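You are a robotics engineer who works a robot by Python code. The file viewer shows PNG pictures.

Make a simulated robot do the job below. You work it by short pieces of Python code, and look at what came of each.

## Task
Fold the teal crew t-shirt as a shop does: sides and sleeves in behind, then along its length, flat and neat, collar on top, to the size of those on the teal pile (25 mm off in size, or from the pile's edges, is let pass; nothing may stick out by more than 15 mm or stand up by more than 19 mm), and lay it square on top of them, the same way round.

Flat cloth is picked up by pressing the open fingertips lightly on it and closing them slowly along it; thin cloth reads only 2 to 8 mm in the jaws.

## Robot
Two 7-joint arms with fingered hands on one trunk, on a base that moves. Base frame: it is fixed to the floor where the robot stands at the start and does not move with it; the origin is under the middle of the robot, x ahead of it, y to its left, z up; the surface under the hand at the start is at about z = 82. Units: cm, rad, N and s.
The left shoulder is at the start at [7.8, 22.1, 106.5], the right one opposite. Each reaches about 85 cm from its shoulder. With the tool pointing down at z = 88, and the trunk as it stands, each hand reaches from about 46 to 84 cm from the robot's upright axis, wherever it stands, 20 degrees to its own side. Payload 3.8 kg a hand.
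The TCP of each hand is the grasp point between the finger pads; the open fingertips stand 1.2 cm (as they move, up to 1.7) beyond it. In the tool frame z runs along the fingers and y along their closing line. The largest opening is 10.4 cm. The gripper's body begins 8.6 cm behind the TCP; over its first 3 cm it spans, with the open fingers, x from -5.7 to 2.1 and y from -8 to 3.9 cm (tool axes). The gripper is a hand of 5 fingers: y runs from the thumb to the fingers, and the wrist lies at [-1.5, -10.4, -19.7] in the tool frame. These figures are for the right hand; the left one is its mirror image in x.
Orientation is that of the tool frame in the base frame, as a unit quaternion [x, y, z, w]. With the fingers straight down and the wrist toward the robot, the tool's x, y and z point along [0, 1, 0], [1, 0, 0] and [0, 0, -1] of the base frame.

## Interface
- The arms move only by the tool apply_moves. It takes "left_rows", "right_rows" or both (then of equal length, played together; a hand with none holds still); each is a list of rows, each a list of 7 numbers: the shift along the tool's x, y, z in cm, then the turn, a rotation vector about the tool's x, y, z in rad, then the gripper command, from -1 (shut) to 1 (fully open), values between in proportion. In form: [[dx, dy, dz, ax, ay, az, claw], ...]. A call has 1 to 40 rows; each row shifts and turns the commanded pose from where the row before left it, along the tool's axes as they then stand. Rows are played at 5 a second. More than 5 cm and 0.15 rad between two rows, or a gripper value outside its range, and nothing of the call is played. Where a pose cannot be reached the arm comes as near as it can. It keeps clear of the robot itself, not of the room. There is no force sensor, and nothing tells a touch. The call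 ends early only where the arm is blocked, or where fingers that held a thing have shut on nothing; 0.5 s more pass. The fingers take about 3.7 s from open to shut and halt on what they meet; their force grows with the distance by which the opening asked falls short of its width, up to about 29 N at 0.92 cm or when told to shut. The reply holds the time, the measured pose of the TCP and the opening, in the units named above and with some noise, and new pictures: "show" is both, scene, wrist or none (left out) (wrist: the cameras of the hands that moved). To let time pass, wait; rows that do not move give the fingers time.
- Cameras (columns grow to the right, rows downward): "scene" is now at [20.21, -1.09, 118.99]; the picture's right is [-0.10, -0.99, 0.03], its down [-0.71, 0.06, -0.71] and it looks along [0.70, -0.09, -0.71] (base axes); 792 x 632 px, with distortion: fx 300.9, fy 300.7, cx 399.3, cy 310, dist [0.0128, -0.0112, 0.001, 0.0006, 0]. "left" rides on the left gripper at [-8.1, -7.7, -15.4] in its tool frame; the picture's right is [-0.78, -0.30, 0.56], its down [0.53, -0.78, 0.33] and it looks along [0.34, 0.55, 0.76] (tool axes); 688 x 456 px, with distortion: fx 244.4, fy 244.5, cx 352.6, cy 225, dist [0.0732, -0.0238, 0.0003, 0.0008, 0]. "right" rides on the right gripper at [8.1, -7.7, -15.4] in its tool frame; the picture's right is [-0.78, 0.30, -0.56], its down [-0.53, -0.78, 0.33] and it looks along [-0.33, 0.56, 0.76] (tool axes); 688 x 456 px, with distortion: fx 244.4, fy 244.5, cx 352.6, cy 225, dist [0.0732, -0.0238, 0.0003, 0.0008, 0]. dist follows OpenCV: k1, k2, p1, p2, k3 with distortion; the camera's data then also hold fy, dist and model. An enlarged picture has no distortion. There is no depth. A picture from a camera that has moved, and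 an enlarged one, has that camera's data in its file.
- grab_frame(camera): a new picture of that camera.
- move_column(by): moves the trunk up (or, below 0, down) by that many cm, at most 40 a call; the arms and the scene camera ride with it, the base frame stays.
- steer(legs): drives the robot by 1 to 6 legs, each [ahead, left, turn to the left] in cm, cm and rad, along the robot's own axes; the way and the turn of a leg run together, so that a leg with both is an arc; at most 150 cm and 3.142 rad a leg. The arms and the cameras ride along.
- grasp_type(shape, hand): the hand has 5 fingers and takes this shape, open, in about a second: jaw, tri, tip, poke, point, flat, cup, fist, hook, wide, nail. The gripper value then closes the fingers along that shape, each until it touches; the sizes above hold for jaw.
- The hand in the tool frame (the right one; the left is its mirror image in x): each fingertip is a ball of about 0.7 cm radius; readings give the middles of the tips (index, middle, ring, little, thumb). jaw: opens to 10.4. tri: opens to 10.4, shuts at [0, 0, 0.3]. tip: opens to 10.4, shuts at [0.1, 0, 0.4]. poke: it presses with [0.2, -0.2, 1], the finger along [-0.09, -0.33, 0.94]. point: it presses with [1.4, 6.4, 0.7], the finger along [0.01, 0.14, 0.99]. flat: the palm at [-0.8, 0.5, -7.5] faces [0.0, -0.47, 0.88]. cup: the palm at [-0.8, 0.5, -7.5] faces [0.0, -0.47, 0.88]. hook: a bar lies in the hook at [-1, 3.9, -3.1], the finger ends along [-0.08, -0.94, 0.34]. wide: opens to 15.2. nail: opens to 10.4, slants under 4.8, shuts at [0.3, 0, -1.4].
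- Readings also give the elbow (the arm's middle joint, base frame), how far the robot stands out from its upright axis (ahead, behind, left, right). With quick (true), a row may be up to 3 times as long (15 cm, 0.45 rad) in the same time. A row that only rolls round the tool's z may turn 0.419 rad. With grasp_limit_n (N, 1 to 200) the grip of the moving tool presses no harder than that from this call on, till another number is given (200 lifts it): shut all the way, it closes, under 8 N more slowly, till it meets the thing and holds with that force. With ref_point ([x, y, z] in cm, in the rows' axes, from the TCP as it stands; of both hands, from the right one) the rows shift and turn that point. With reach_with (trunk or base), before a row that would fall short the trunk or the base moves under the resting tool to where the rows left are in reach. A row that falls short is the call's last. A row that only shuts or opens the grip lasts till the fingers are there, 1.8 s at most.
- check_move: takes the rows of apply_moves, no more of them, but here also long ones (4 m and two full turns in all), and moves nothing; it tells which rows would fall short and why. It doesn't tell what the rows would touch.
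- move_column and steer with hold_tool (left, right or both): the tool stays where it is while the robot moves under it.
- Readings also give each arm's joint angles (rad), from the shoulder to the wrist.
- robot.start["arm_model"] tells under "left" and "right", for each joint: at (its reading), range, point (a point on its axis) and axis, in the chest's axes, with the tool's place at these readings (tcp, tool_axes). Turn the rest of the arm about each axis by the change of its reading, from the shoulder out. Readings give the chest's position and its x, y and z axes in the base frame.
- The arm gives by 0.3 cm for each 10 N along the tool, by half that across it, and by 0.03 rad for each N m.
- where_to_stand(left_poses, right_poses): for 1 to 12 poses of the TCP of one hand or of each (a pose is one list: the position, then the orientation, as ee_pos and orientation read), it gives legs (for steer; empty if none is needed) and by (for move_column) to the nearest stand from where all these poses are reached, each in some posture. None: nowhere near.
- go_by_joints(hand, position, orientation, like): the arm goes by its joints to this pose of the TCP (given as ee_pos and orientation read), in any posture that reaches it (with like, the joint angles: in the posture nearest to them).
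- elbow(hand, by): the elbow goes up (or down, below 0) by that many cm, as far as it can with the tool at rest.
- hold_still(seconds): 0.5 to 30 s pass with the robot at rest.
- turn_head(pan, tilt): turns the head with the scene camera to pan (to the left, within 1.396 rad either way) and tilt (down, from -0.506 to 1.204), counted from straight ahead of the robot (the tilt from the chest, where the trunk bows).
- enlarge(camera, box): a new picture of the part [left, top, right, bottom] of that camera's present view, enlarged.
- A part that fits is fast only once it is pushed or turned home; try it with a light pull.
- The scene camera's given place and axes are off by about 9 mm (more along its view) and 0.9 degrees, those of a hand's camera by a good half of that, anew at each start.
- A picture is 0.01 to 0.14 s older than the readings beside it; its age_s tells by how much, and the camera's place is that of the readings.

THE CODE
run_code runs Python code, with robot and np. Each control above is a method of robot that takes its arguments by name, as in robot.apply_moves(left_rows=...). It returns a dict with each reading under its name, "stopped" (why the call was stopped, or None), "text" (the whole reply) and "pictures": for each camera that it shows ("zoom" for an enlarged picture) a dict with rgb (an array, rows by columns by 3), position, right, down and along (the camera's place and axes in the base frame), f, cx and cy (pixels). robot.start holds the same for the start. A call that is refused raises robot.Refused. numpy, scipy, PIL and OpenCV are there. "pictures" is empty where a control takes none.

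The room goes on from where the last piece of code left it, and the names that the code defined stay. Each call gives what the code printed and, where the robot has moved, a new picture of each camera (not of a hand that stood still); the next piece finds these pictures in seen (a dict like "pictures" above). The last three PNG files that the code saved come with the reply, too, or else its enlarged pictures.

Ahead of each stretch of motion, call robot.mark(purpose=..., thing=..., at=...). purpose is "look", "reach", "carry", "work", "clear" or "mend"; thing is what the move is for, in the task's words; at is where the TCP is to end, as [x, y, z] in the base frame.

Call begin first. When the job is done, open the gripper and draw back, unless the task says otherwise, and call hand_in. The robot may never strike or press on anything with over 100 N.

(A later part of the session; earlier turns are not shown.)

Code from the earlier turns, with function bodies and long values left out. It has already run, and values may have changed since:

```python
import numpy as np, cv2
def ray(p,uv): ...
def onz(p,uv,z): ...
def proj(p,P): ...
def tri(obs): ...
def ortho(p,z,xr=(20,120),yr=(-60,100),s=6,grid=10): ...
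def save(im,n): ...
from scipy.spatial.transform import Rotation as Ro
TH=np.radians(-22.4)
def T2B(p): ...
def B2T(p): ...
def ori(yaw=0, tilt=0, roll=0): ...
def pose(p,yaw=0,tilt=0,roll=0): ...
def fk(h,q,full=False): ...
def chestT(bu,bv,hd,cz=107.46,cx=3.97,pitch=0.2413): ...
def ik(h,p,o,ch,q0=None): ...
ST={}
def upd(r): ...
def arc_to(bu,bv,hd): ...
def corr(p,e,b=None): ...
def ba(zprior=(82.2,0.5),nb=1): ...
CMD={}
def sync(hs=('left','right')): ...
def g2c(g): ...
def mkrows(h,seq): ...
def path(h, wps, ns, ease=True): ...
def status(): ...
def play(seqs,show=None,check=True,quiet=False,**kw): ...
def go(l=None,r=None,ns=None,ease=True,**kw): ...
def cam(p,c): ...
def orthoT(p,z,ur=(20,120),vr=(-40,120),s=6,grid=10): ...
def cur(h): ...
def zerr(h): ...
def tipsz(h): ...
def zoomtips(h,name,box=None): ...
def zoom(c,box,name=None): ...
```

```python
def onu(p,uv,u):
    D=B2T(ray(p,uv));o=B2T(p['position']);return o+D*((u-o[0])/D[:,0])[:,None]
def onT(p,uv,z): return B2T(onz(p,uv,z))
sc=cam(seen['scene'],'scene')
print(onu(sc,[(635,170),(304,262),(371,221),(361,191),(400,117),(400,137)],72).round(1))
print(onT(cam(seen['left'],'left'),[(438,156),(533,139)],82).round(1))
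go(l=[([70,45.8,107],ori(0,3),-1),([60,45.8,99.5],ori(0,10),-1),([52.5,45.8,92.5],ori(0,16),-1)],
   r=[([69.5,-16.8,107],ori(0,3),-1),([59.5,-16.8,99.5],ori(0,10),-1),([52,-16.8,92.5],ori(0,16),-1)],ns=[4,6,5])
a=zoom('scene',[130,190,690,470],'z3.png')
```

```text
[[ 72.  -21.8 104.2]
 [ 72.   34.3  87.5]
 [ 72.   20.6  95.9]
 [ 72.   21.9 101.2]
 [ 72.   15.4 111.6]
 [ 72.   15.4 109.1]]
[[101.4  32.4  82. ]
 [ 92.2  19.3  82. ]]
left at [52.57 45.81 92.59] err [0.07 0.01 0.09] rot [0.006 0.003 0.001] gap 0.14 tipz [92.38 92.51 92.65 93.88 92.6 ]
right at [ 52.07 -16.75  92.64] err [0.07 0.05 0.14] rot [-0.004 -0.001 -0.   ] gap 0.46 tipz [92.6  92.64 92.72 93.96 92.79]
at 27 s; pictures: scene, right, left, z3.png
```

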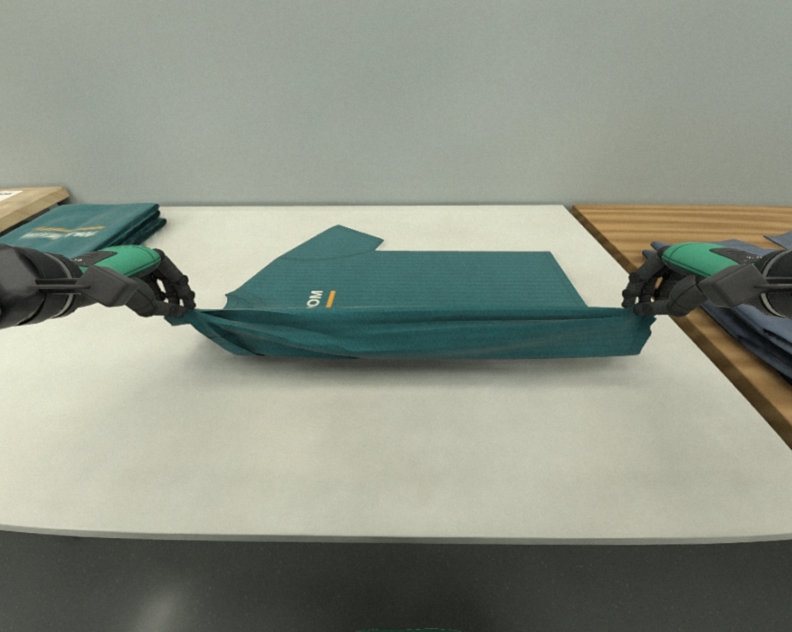

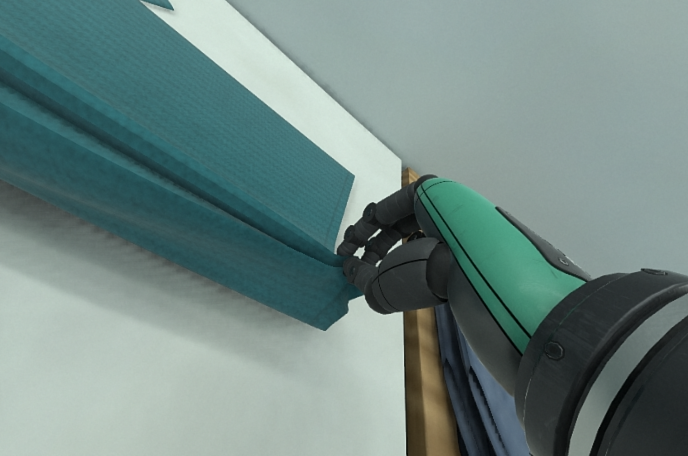

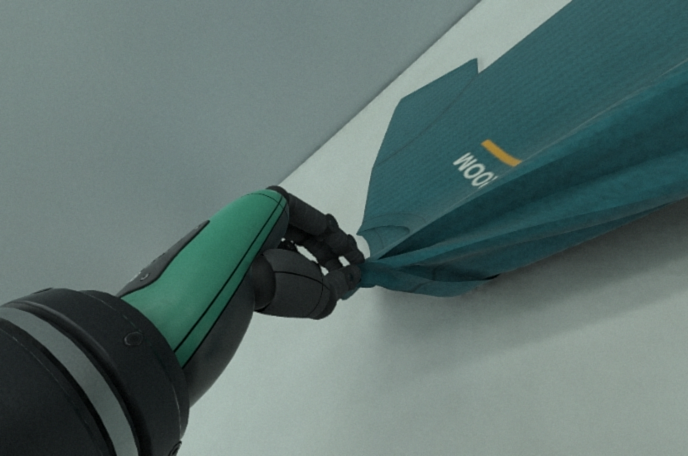

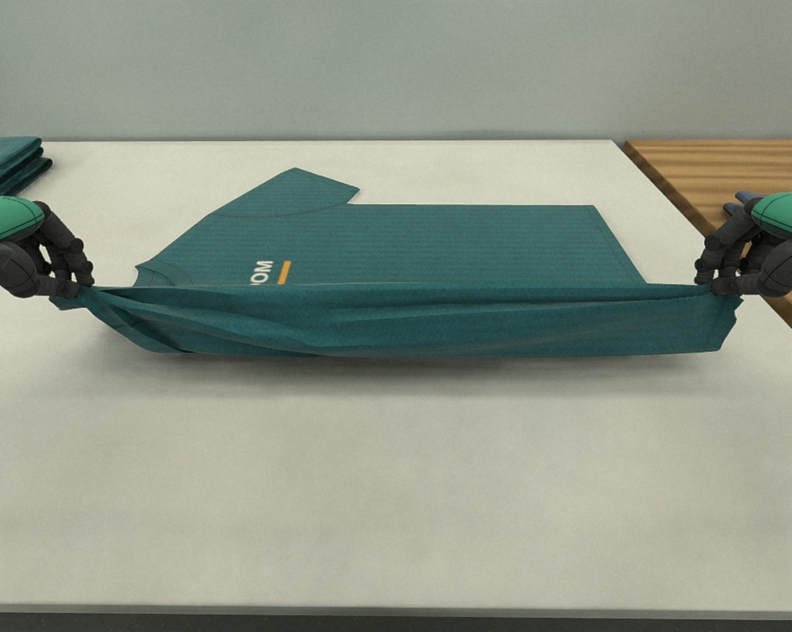

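```python
sl=path('left',[([49.5,45.8,89],ori(0,16),-1),([45.8,45.7,85.6],ori(0,16),-1),([43.3,45.5,83.9],ori(0,16),-1)],[3,3,3])
sr=path('right',[([49,-16.8,89],ori(0,16),-1),([45.3,-16.7,85.6],ori(0,16),-1),([42.8,-16.5,83.9],ori(0,16),-1)],[3,3,3])
print(robot.check_move(left_rows=mkrows('left',sl),right_rows=mkrows('right',sr))['text'])
play({'left':sl,'right':sr})
a=zoom('scene',[90,220,730,480],'z3.png')
```

```text
left hand would fall short: row 6, 7, 8 (row 6: joint 4 at its end (1 is at the shoulder); short by 1.0 cm and 0.0 rad; the last pose is in reach with the trunk moved by 5.0 cm; with reach_with the robot looks for a place from which the rows are in reach)
right hand would fall short: row 6, 7, 8 (row 6: joint 4 at its end (1 is at the shoulder); short by 1.8 cm and 0.0 rad; the last pose is in reach with the trunk moved by 5.0 cm; with reach_with the robot looks for a place from which the rows are in reach)
left fingertips at the last pose, as now bent (base frame): [[58.3, 24.4, 83.8], [58.7, 26.3, 83.9], [58.8, 28.0, 84.0], [59.1, 29.5, 85.2], [57.3, 25.6, 83.9]]
right fingertips at the last pose, as now bent (base frame): [[34.7, -31.0, 84.0], [33.7, -32.9, 83.9], [32.8, -34.3, 84.1], [31.9, -35.6, 85.3], [33.4, -31.5, 84.1]]
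CHECK: left hand would fall short: row 6, 7, 8 (row 6: joint 4 at its end (1 is at the shoulder); short by 1.0 cm and 0.0 rad; the last pose is in reach with the trunk moved by 5.0 cm; with reach_with the robot looks for a place from which the rows are in reach)
right hand would fall short: row 6, 7, 8 (row 6: joint 4 at its end (1 is at the shoulder); short by 1.8 cm and 0.0 rad; the last pose is in reach with the trunk moved by 5.0 cm; with reach_with the robot looks for a place from which the rows are in reach)
left fingertips at the last pose, as now bent (base frame): [[58.3, 24.4, 83.8], [58.7, 26.3, 83.9], [58.8, 28.0, 84.0], [59.1, 29.5, 85.2], [57.3, 25.6, 83.9]]
right fingertips at the last pose, as now bent (base frame): [[34.7, -31.0, 84.0], [33.7, -32.9, 83.9], [32.8, -34.3, 84.1], [31.9, -35.6, 85.3], [33.4, -31.5, 84.1]]
Traceback (most recent call last):
  File "code18", line 5, in <module>
    play({'left':sl,'right':sr})
    ~~~~^^^^^^^^^^^^^^^^^^^^^^^^
  File "code10", line 38, in play
    if 'short' in c['text'] and 'no row' not in c['text'].lower() and 'none' not in c['text'].lower(): print('CHECK:',c['text']);raise RuntimeError('check')
                                                                                                                                 ^^^^^^^^^^^^^^^^^^^^^^^^^^^
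RuntimeError: check
at 27 s; pictures: scene
```

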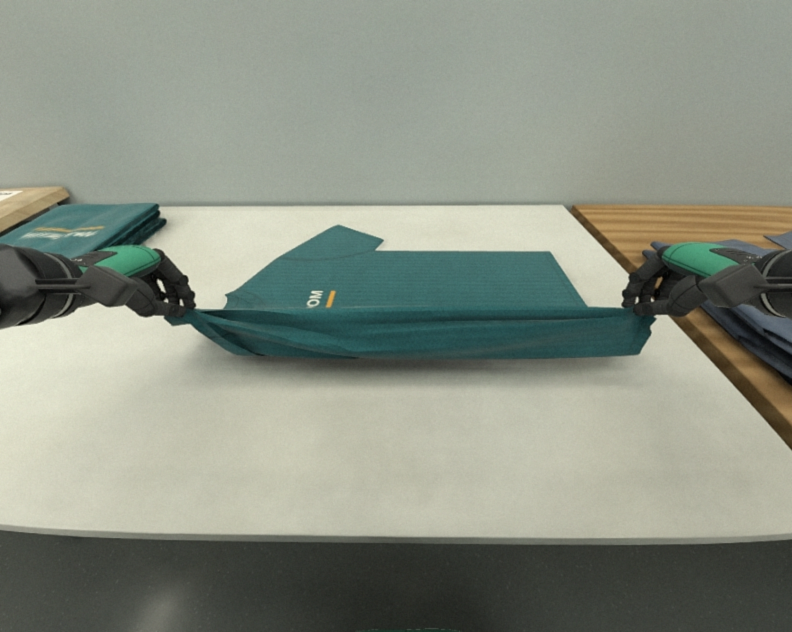

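```python
def play(seqs,show=None,check=True,quiet=False,**kw):
    n=len(next(iter(seqs.values())));r=None
    for a in range(0,n,40):
        args={h+'_rows':mkrows(h,s[a:a+40]) for h,s in seqs.items()}
        if check:
            c=robot.check_move(**args)
            if not c['text'].startswith('every row is in reach'): print('CHECK:',c['text']);raise RuntimeError('check')
        if show: kw['show']=show
        r=upd(robot.apply_moves(**args,**kw))
        for h,s in seqs.items():
            P,O,c=s[a:a+40][-1];CMD[h]={'p':P,'o':O,'c':c}
        if r['stopped']: print('STOPPED',r['stopped'],r['text']);raise RuntimeError('stopped')
    if not quiet: status()
    return r
for tl in (10,7,4,0):
    sl=path('left',[([49.5,45.8,89],ori(0,14),-1),([45.8,45.7,85.6],ori(0,(tl+14)/2),-1),([43.3,45.5,83.9],ori(0,tl),-1)],[3,3,3])
    sr=path('right',[([49,-16.8,89],ori(0,14),-1),([45.3,-16.7,85.6],ori(0,(tl+14)/2),-1),([42.8,-16.5,83.9],ori(0,tl),-1)],[3,3,3])
    if robot.check_move(left_rows=mkrows('left',sl),right_rows=mkrows('right',sr))['text'].startswith('every'): break
print(tl)
play({'left':sl,'right':sr})
a=zoom('scene',[90,220,730,480],'z3.png')
```

```text
4
left at [43.33 45.65 84.02] err [0.03 0.15 0.12] rot [ 0.001 -0.001 -0.002] gap 0.14 tipz [83.57 83.76 84.01 85.25 83.99]
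right at [ 43.02 -16.61  83.99] err [ 0.22 -0.11  0.09] rot [-0.001  0.003 -0.001] gap 0.46 tipz [83.74 83.81 83.96 85.23 84.15]
at 29 s; pictures: scene, right, left, z3.png
```

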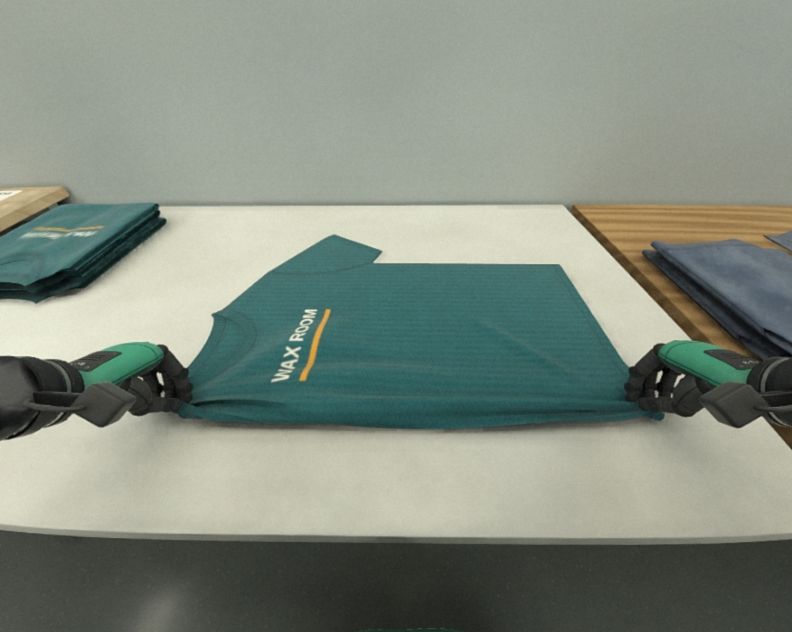

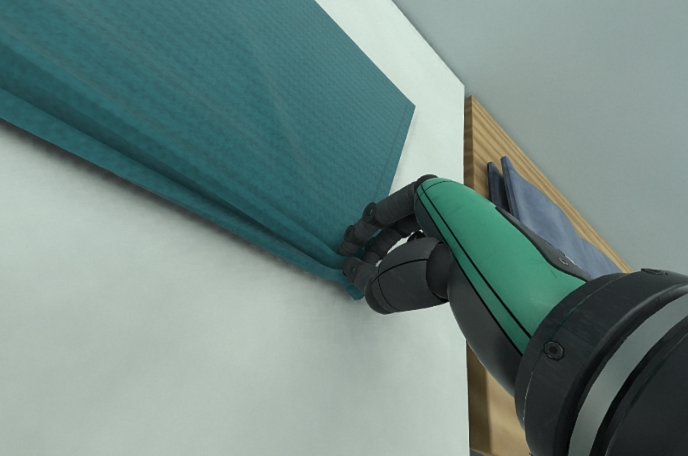

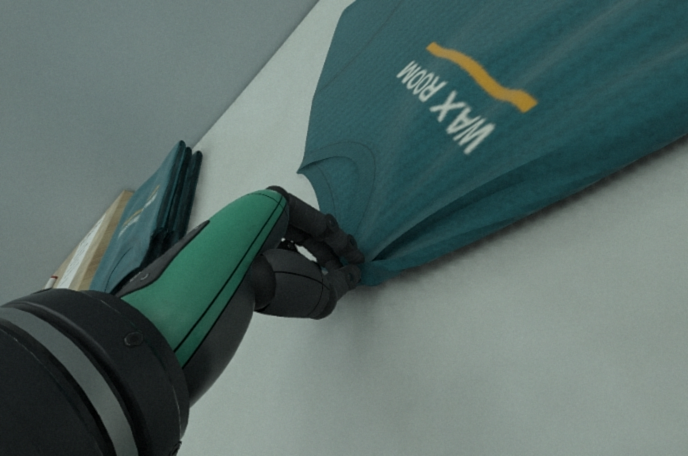

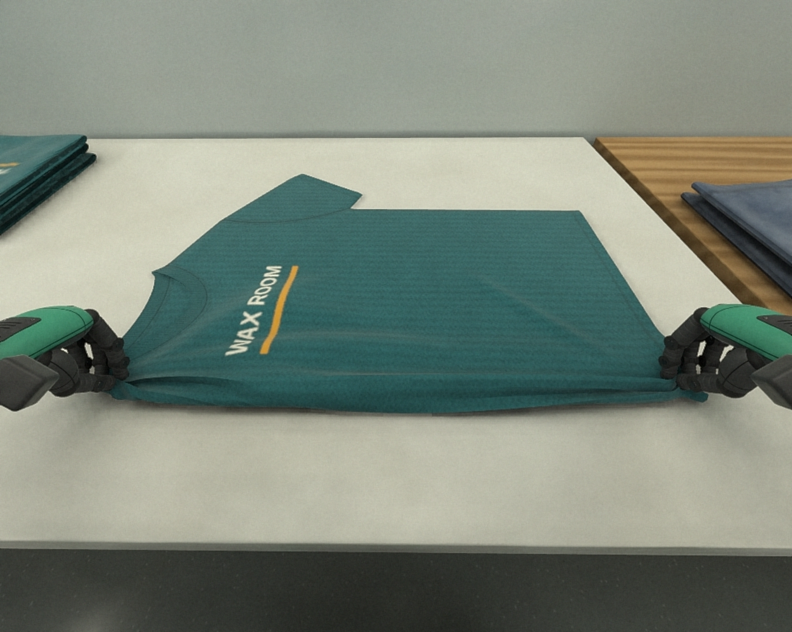

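```python
robot.mark(purpose='clear',thing='teal crew t-shirt',at=list(T2B([52,46,97])))
c1=g2c(4.5)
go(l=[([43.3,45.5,84.3],None,c1)],r=[([42.8,-16.5,84.3],None,c1)],ns=[6],ease=False,check=False)
go(l=[([44,46.5,89],ori(0,0),c1),([54,47,98],ori(0,0),c1)],r=[([43.8,-17.5,89],ori(0,0),c1),([54,-18,98],ori(0,0),c1)],ns=[3,5])
a=zoom('scene',[150,220,700,480],'z3.png')
save(orthoT(cam(seen['scene'],'scene'),82.2,(30,100),(-30,60),10,5),'o1.png')
```

```text
left at [43.34 45.64 84.42] err [0.04 0.14 0.12] rot [ 0.001 -0.001 -0.002] gap 4.3 tipz [84.24 84.28 84.51 85.8  83.88]
right at [ 43.08 -16.63  84.27] err [ 0.28 -0.13 -0.03] rot [-0.001  0.003 -0.001] gap 4.39 tipz [84.05 84.02 84.41 85.73 83.86]
left at [53.95 47.08 98.09] err [-0.05  0.08  0.09] rot [ 0.003 -0.002 -0.003] gap 4.32 tipz [97.71 97.75 98.13 99.27 97.75]
right at [ 54.23 -18.11  97.97] err [ 0.23 -0.11 -0.03] rot [0.004 0.002 0.004] gap 4.42 tipz [97.56 97.51 97.89 99.19 97.77]
at 34 s; pictures: scene, right, left, z3.png, o1.png
```

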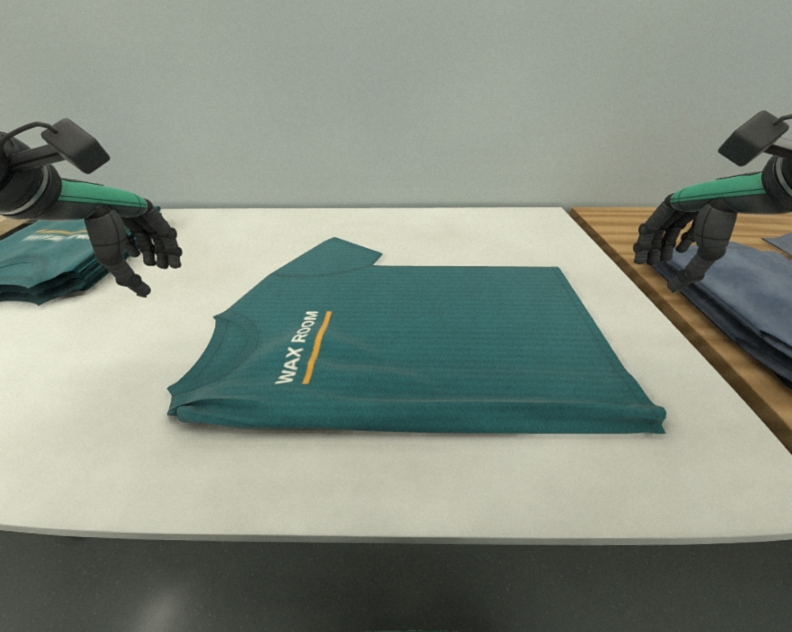

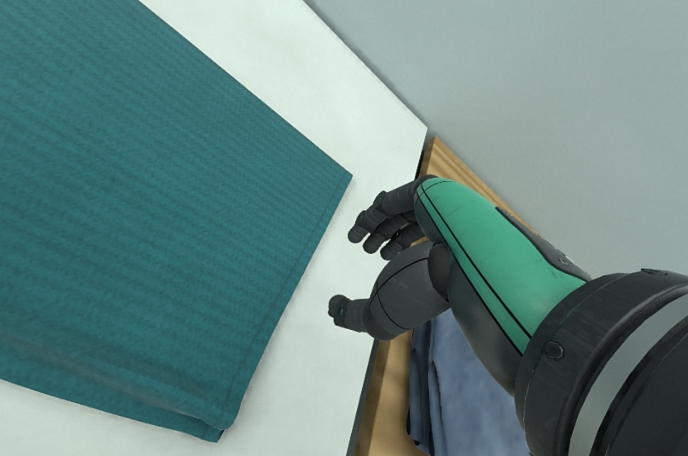

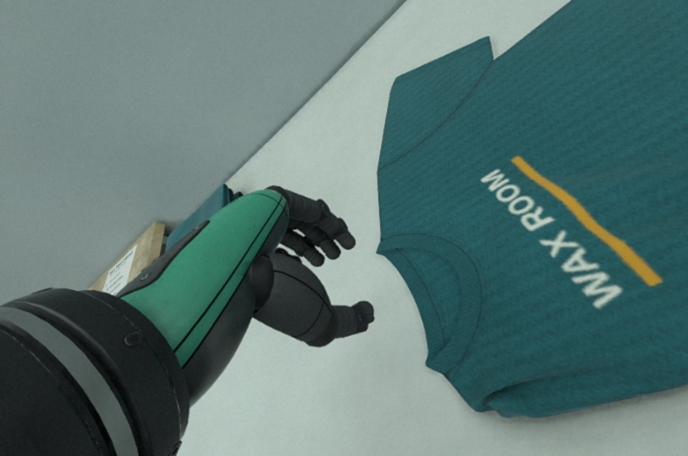

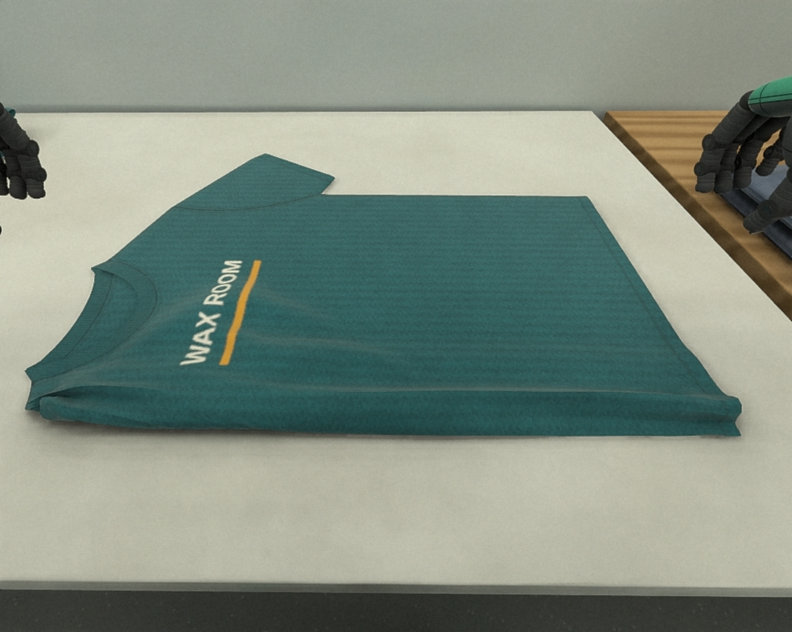

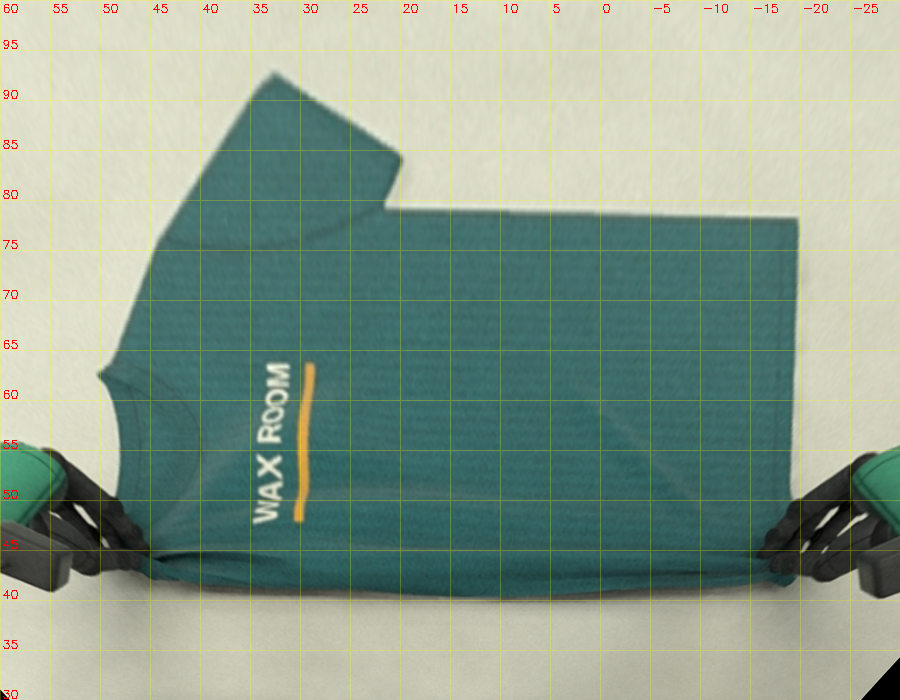

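```python
S7,L7,R7=cam(seen['scene'],'scene'),cam(seen['left'],'left'),cam(seen['right'],'right')
save(orthoT(S7,82.2,(30,100),(-30,60),10,5),'o1.png')
a=zoom('scene',[150,350,290,460],'z1.png');a=zoom('scene',[560,360,700,470],'z2.png')
for n,o in {'neckN':[(S7,(168,388)),(L7,(426,364))],'neckF':[(S7,(214,317)),(L7,(377,252))],'barN':[(S7,(305,383)),(L7,(655,282))],'barF':[(S7,(329,311)),(L7,(515,159))],
            'slvF':[(S7,(334,237)),(L7,(396,77))],'hemF':[(S7,(559,267)),(R7,(353,175))],'hemfold':[(S7,(664,433)),(R7,(218,442))],'hemridge':[(S7,(666,413)),(R7,(228,430))]}.items():
    X,e=tri(o);print(n,B2T(X).round(1),e)
```

```text
neckN [47.4 50.1 81.7] [np.float64(0.04), np.float64(0.04)]
neckF [62.8 50.3 81.7] [np.float64(0.06), np.float64(0.06)]
barN [46.9 29.3 83.4] [np.float64(0.04), np.float64(0.04)]
barF [63.6 29.  82.2] [np.float64(0.07), np.float64(0.07)]
slvF [92.7 32.6 82.1] [np.float64(0.1), np.float64(0.1)]
hemF [ 77.9 -19.8  82.3] [np.float64(0.2), np.float64(0.2)]
hemfold [ 39.9 -18.7  81.8] [np.float64(0.06), np.float64(0.06)]
hemridge [ 41.3 -18.3  84.4] [np.float64(0.05), np.float64(0.05)]
at 34 s; pictures: o1.png, z1.png, z2.png
```

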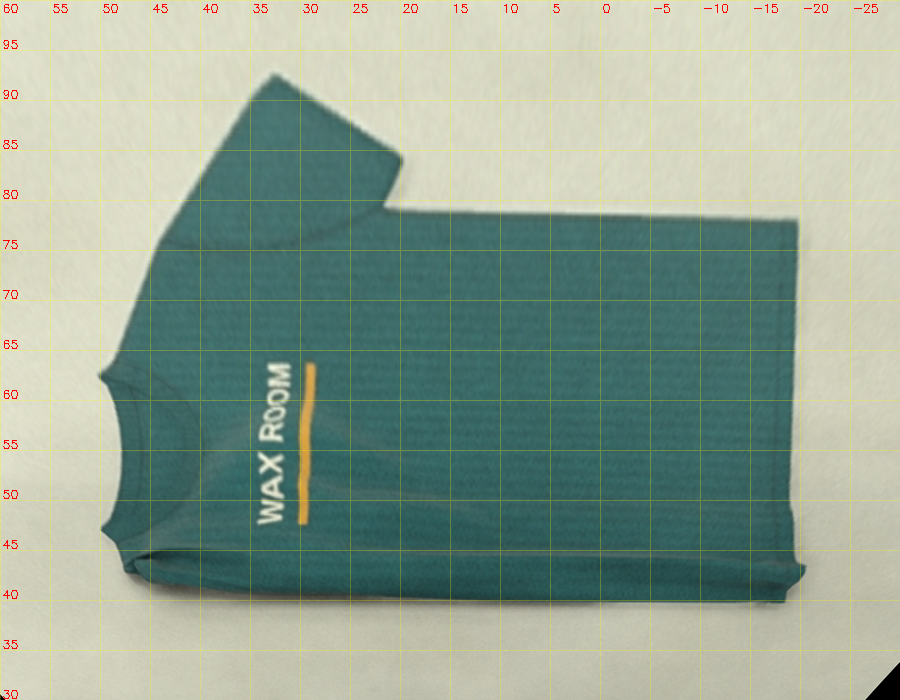

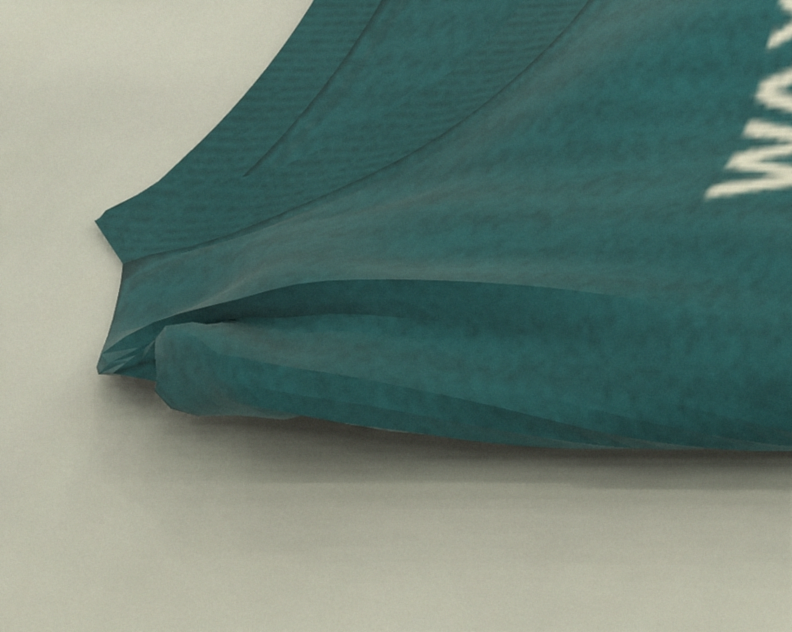

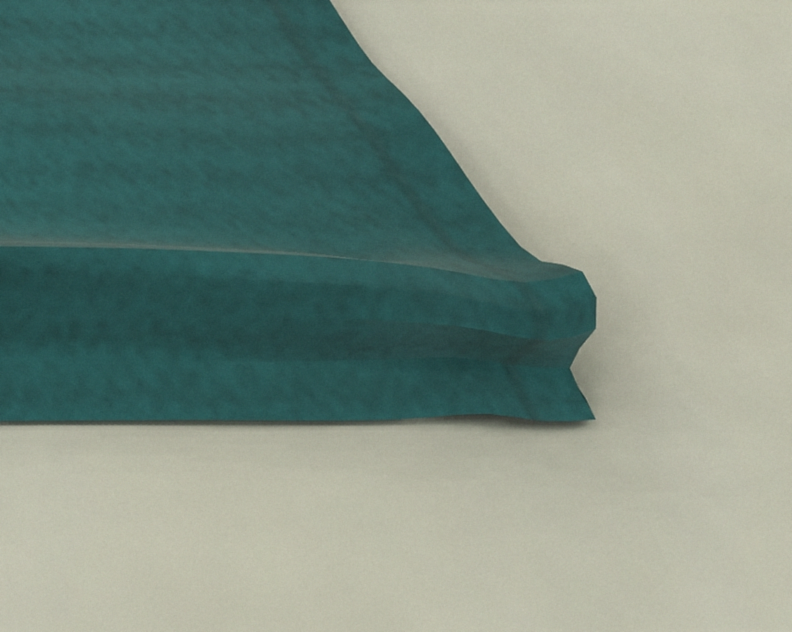

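```python
a=zoom('right',[140,370,270,456],'z1.png');a=zoom('scene',[300,370,460,460],'z2.png');a=zoom('left',[420,320,620,450],'z3.png')
```

```text
at 34 s; pictures: z1.png, z2.png, z3.png
```

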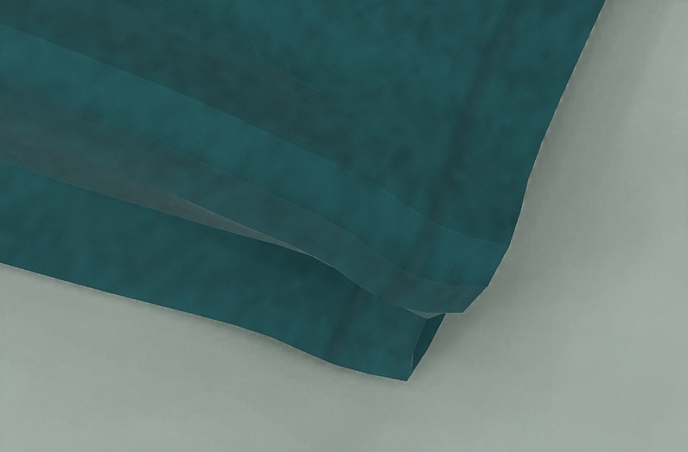

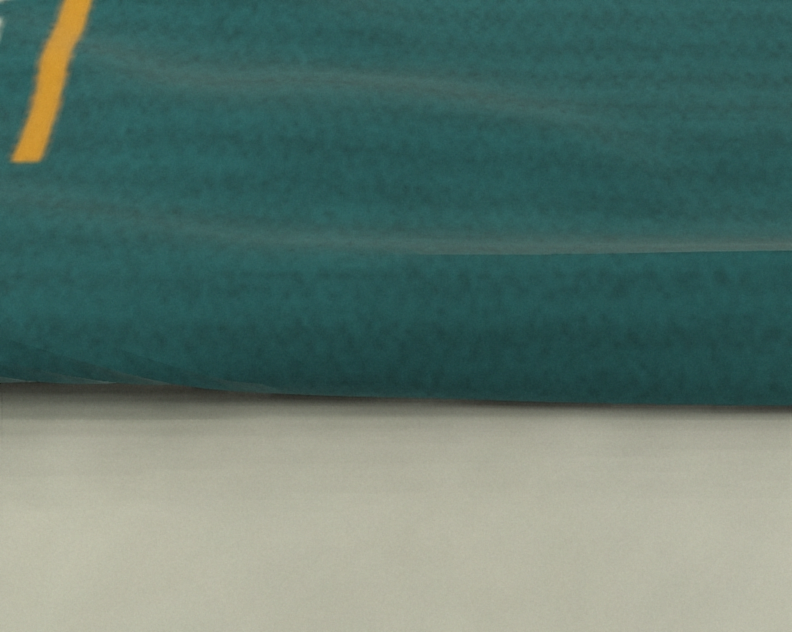

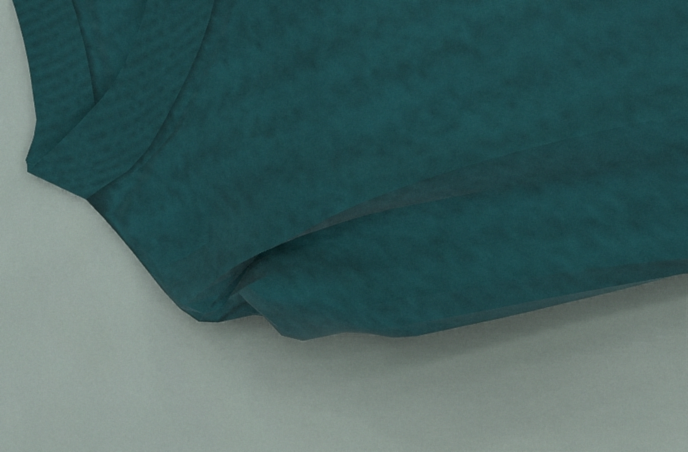

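```python
def enh(im,g=0.7):
    x=im.astype(float);lo,hi=np.percentile(x,0.5),np.percentile(x,99.5)
    return (np.clip((x-lo*0.7)/(hi-lo*0.7),0,1)**g*255).astype(np.uint8)
a=zoom('scene',[430,370,590,460]);save(enh(a['rgb']),'z1.png');a=zoom('right',[0,340,170,456]);save(enh(a['rgb']),'z2.png');a=zoom('scene',[615,385,695,450]);save(enh(a['rgb']),'z3.png')
```

```text
at 34 s; pictures: z1.png, z2.png, z3.png
```

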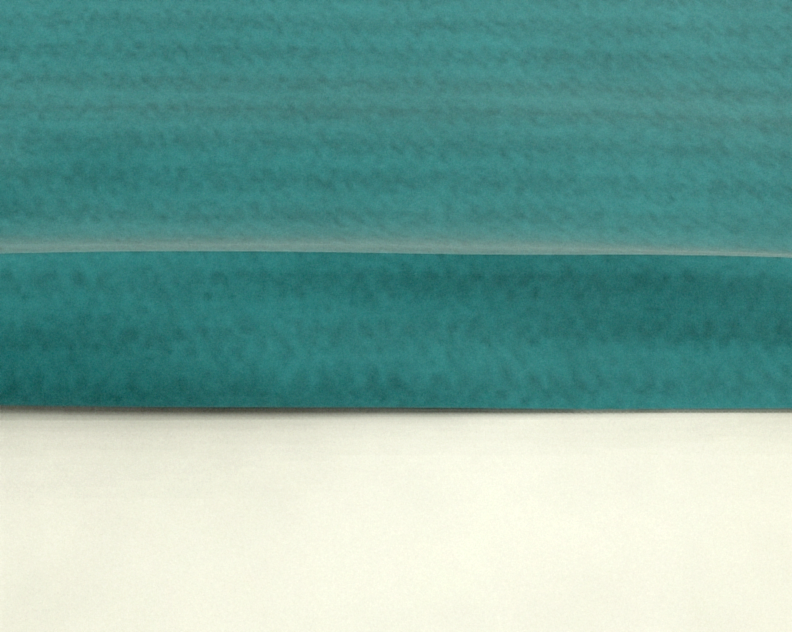

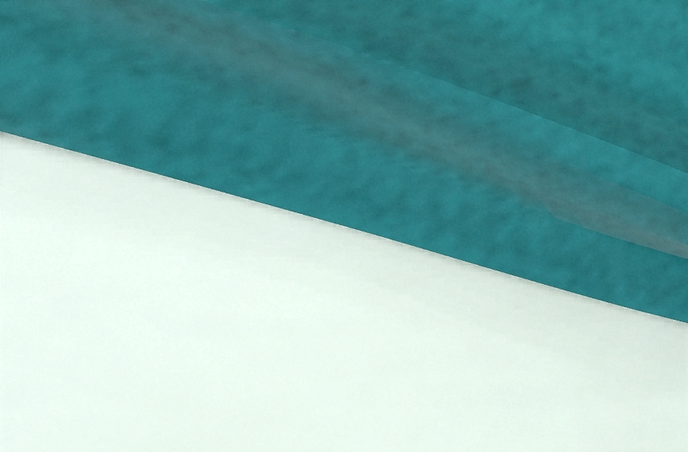

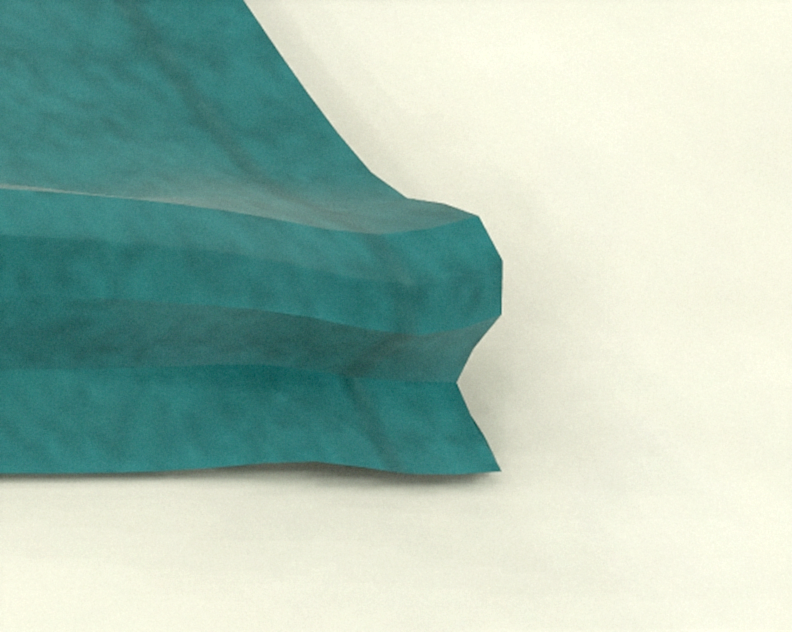

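```python
def chestNow(dz=0,du=0):
    A=np.array(ST['chest axes']).T
    return np.array(ST['chest position'])+[0,0,dz]+T2B([du,0,0]),A
for dz in (0,10,18):
    ch=chestNow(dz);print('dz',dz)
    q0=None
    for p,tl in [([69,44,83],0),([80,44,115],20),([88,44,136],40),([92,44,136],45),([92,44,136],60),([95,44,136],60),([60,44,105],15),([42,44,84],10),([39,44,84],0),([37,44,84],0),([36,44,84],-10)]:
        q,e=ik('left',p,ori(0,tl),ch,q0);q0=q;print(p,tl,q.round(2),round(e,2))
```

```text
dz 0
[69, 44, 83] 0 [ 1.69  0.91 -1.52  1.41  1.15 -0.96  0.61] 0.0
[80, 44, 115] 20 [ 2.13  0.49 -1.36  0.69  1.28 -1.04  0.2 ] 0.0
[88, 44, 136] 40 [ 2.28  0.19 -0.97  0.19  0.98 -0.62 -0.01] 6.26
[92, 44, 136] 45 [ 2.21  0.18 -0.89  0.19  0.88 -0.46  0.02] 8.19
[92, 44, 136] 60 [ 2.16  0.17 -0.76  0.19  0.8  -0.26 -0.04] 5.9
[95, 44, 136] 60 [ 2.12  0.16 -0.67  0.19  0.66 -0.21  0.02] 8.45
[60, 44, 105] 15 [ 2.18  0.25 -1.01  0.08  1.15 -1.63 -0.23] 14.79
[42, 44, 84] 10 [ 1.67  0.49 -1.27  0.08  1.82 -1.74 -0.61] 27.47
[39, 44, 84] 0 [ 1.69  0.44 -1.61  0.08  1.98 -1.83 -0.48] 27.27
[37, 44, 84] 0 [ 1.67  0.48 -1.7   0.08  2.1  -1.86 -0.52] 28.55
[36, 44, 84] -10 [ 1.67  0.41 -1.84  0.08  2.1  -1.92 -0.4 ] 27.06
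dz 10
[69, 44, 83] 0 [ 1.54  0.85 -1.59  1.3   1.06 -0.77  0.68] 0.0
[80, 44, 115] 20 [ 1.96  0.66 -1.41  1.    1.18 -0.91  0.4 ] 0.0
[88, 44, 136] 40 [ 2.17  0.2  -0.96  0.19  1.02 -0.62 -0.06] 2.65
[92, 44, 136] 45 [ 2.09  0.18 -0.77  0.19  0.82 -0.45 -0.05] 4.76
[92, 44, 136] 60 [ 2.02  0.17 -0.54  0.19  0.8  -0.22 -0.25] 2.62
[95, 44, 136] 60 [ 1.99  0.14 -0.36  0.19  0.61 -0.18 -0.24] 5.33
[60, 44, 105] 15 [ 1.97  0.27 -0.88  0.08  1.1  -1.52 -0.29] 16.7
[42, 44, 84] 10 [ 1.31  0.57 -0.99  0.08  2.   -1.54 -0.97] 25.79
[39, 44, 84] 0 [ 1.41  0.49 -1.44  0.08  2.05 -1.61 -0.66] 25.68
[37, 44, 84] 0 [ 1.37  0.53 -1.51  0.08  2.2  -1.64 -0.74] 26.78
[36, 44, 84] -10 [ 1.42  0.42 -1.74  0.08  2.14 -1.69 -0.5 ] 25.32
dz 18
[69, 44, 83] 0 [ 1.42  0.74 -1.61  1.13  1.   -0.61  0.69] 0.0
[80, 44, 115] 20 [ 1.83  0.72 -1.45  1.1   1.09 -0.79  0.52] 0.0
[88, 44, 136] 40 [ 2.09  0.22 -1.2   0.19  1.29 -0.57 -0.09] 0.37
[92, 44, 136] 45 [ 2.01  0.2  -1.04  0.19  1.11 -0.38 -0.07] 2.66
[92, 44, 136] 60 [ 1.93  0.2  -0.83  0.19  1.29 -0.13 -0.46] 0.8
[95, 44, 136] 60 [ 1.89  0.17 -0.6   0.19  1.01 -0.1  -0.4 ] 3.62
[60, 44, 105] 15 [ 1.81  0.3  -1.09  0.08  1.4  -1.38 -0.37] 17.28
[42, 44, 84] 10 [ 0.96  0.58 -0.8   0.08  2.36 -1.38 -1.43] 23.09
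[39, 44, 84] 0 [ 1.18  0.52 -1.32  0.08  2.22 -1.4  -0.89] 23.36
[37, 44, 84] 0 [ 1.11  0.56 -1.34  0.08  2.37 -1.44 -1.01] 24.29
[36, 44, 84] -10 [ 1.24  0.43 -1.65  0.08  2.2  -1.48 -0.61] 23.0
at 34 s; pictures: none, as the robot has not moved
```

```python
for du,lst in ((12,[([69,44,83],0),([82,44,115],20),([92,44,136],45),([93,44,135],50),([94,44,134],50),([60,44,103],15)]),(-6,[([60,44,103],15),([39,44,84],5),([37,44,84],0)])):
    for p,tl in lst:
        q,e=ik('left',p,ori(0,tl),chestNow(0,du));print(du,p,tl,q.round(2),round(e,2))
def drive(bu,bv,hd,**kw):
    x,y,h=ST['robot x, y, heading'];old={k:(CMD[k]['p'].copy(),CMD[k]['o']) for k in CMD}
    r=upd(robot.steer(legs=[arc_to(bu,bv,hd)],**kw))
    x2,y2,h2=ST['robot x, y, heading'];Rz=Ro.from_euler('z',h2-h)
    ht=kw.get('hold_tool')
    for k in CMD:
        if ht in(k,'both'): continue
        CMD[k]['p']=Rz.apply(old[k][0]-[x,y,0])+[x2,y2,0];CMD[k]['o']=Rz*old[k][1]
    print('base',B2T([x2,y2]).round(2),round(np.degrees(h2-TH),2),r['stopped']);status()
    return r
robot.mark(purpose='reach',thing='teal crew t-shirt, far fold line',at=list(T2B([69.3,43.8,83.2])))
r=drive(13.5,14,0)
c2=g2c(4.2)
go(l=[([68.5,44.6,91],ori(),c2),([69.3,43.8,85],ori(),c2)],r=[([67.3,-17.5,91],ori(),c2),([67.7,-17.3,85],ori(),c2)],ns=[3,4])
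```

```text
12 [69, 44, 83] 0 [ 1.74  1.27 -1.62  1.97  1.04 -1.01  0.85] 0.0
12 [82, 44, 115] 20 [ 2.1   0.88 -1.3   1.39  1.19 -1.21  0.51] 0.0
12 [92, 44, 136] 45 [ 2.39  0.24 -1.27  0.21  1.33 -0.78 -0.06] 0.02
12 [93, 44, 135] 50 [ 2.3   0.43 -1.3   0.58  1.18 -0.7   0.19] 0.0
12 [94, 44, 134] 50 [ 2.28  0.4  -1.31  0.52  1.2  -0.67  0.16] 0.0
12 [60, 44, 103] 15 [ 2.1   1.6  -1.4   2.38  1.26 -1.26  0.82] 0.0
-6 [60, 44, 103] 15 [ 1.95  1.09 -1.39  1.72  1.14 -1.13  0.68] 0.0
-6 [39, 44, 84] 5 [ 1.78  1.68 -1.71  2.46  0.85 -0.99  0.99] 0.06
-6 [37, 44, 84] 0 [ 1.69  1.69 -1.58  2.46  0.99 -1.05  0.92] 0.38
base [13.65 13.91] 0.11 None
left at [67.28 45.55 98.25] err [ 0.35 -0.01  0.25] rot [ 0.004 -0.005 -0.007] gap 4.32 tipz [97.88 97.92 98.3  99.44 97.91]
right at [ 66.77 -19.61  98.1 ] err [ 0.36 -0.17  0.1 ] rot [0.003 0.001 0.   ] gap 4.42 tipz [97.69 97.65 98.03 99.33 97.89]
left at [69.79 43.86 85.12] err [0.49 0.06 0.12] rot [ 0.003 -0.002 -0.003] gap 4.28 tipz [84.74 84.71 85.09 86.3  84.84]
right at [ 68.17 -17.43  84.99] err [ 0.47 -0.13 -0.01] rot [ 0.001  0.002 -0.003] gap 4.32 tipz [84.58 84.57 84.96 86.2  84.78]
at 38 s; pictures: scene, right, left
```

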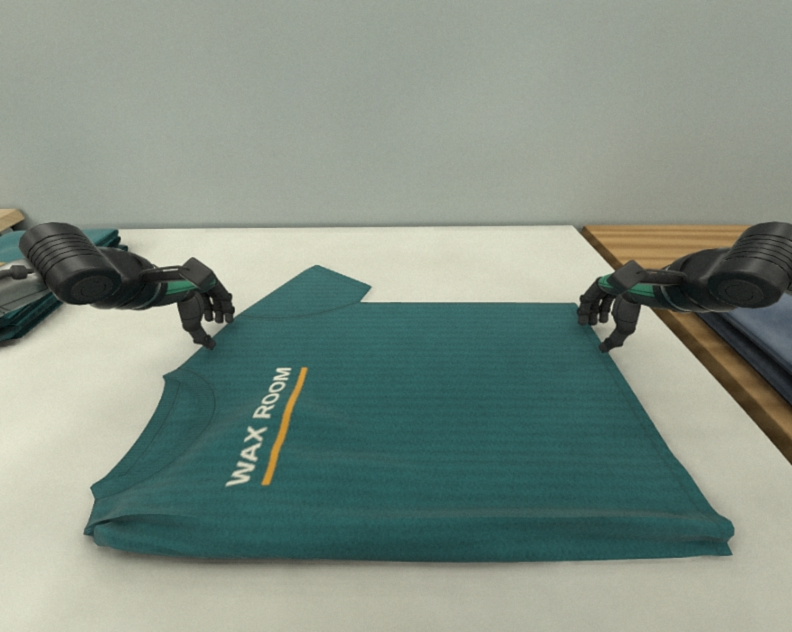

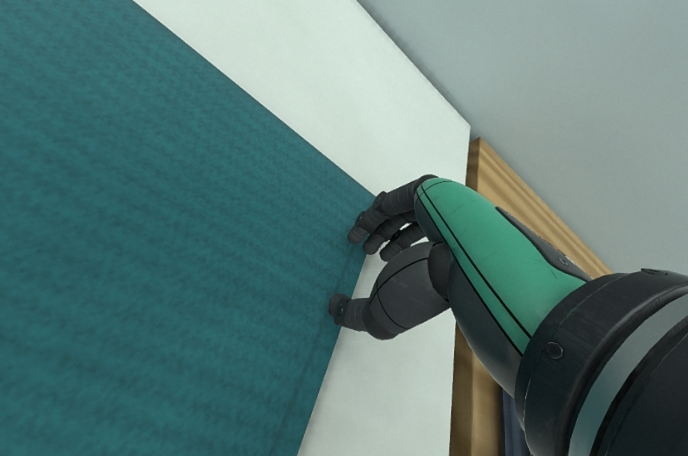

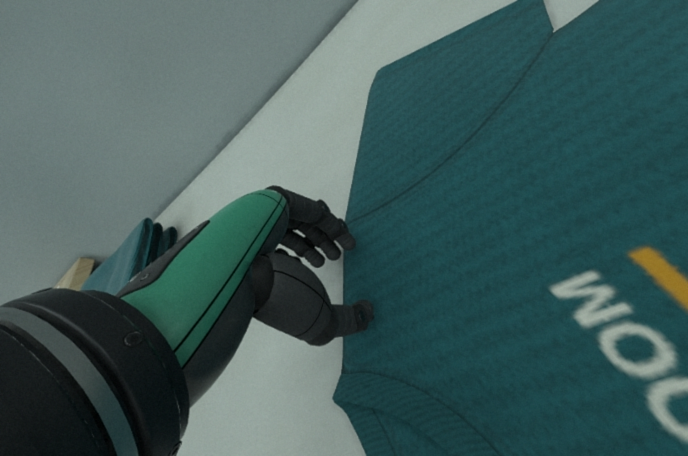

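```python
sync()
def tipsT(h): return B2T(np.array(ST[h+'_ee_pos'])+Ro.from_quat(ST[h+'_orientation']).apply(np.array(ST[h+'_fingertips'])))
def ortho_h(h,z,rad=12,s=16,pic=None):
    c=B2T(ST[h+'_ee_pos']);ur=(c[0]-rad,c[0]+rad);vr=(c[1]-rad,c[1]+rad)
    im=orthoT(cam(pic or seen[h],h),z,ur,vr,s,5)
    for t in tipsT(h): cv2.circle(im,(int((vr[1]-t[1])*s),int((ur[1]-t[0])*s)),int(0.7*s),(255,80,80),1)
    return im
save(np.hstack([ortho_h('left',82),ortho_h('right',82)]),'o1.png')
```

```text
at 38 s; pictures: o1.png
```

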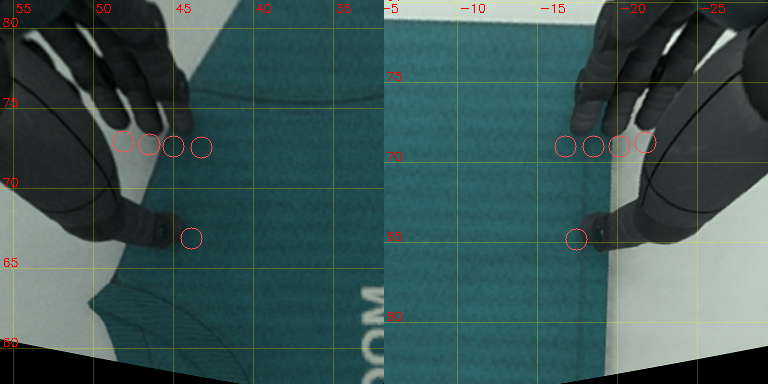

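```python
go(l=[([69.5,43.5,83.15],ori(),None)],r=[([68.3,-17.1,83.0],ori(),None)],ns=[3],check=False)
for i in range(3):
    w={}
    for h in('left','right'):
        if zerr(h)<0.12: w[h[0]]=[(cur(h)-[0,0,0.2],None,None)]
    if not w: break
    go(ns=[1],check=False,**w)
go(l=[(cur('left'),None,-1)],r=[(cur('right'),None,-1)],ns=[9],ease=False,check=False)
print(ST['left_fingertips'],ST['right_fingertips'])
a=zoomtips('left','z1.png');a=zoomtips('right','z2.png')
```

```text
left at [69.47 43.46 83.36] err [-0.03 -0.04  0.21] rot [ 0.005 -0.003 -0.003] gap 4.3 tipz [82.99 82.96 83.33 84.55 83.06]
right at [ 68.32 -17.15  83.24] err [ 0.02 -0.05  0.24] rot [-0.001 -0.004  0.004] gap 4.32 tipz [82.84 82.84 83.23 84.48 83.02]
left at [69.47 43.47 83.32] err [-0.03 -0.03  0.17] rot [ 0.005 -0.003 -0.003] gap 0.55 tipz [83.1  83.15 83.26 84.62 83.45]
right at [ 68.3  -17.13  83.19] err [ 0.   -0.03  0.19] rot [ 0.001 -0.003  0.004] gap 0.69 tipz [82.82 83.   83.23 84.45 83.38]
[[-0.48, 1.06, 0.22], [1.11, 0.76, 0.18], [2.68, 0.55, 0.08], [4.23, 0.83, -1.28], [-0.07, 0.04, -0.13]] [[1.58, 0.91, 0.37], [-1.12, 0.74, 0.19], [-2.72, 0.66, -0.04], [-4.28, 0.95, -1.26], [0.25, 0.05, -0.19]]
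at 42 s; pictures: scene, right, left, z1.png, z2.png
```

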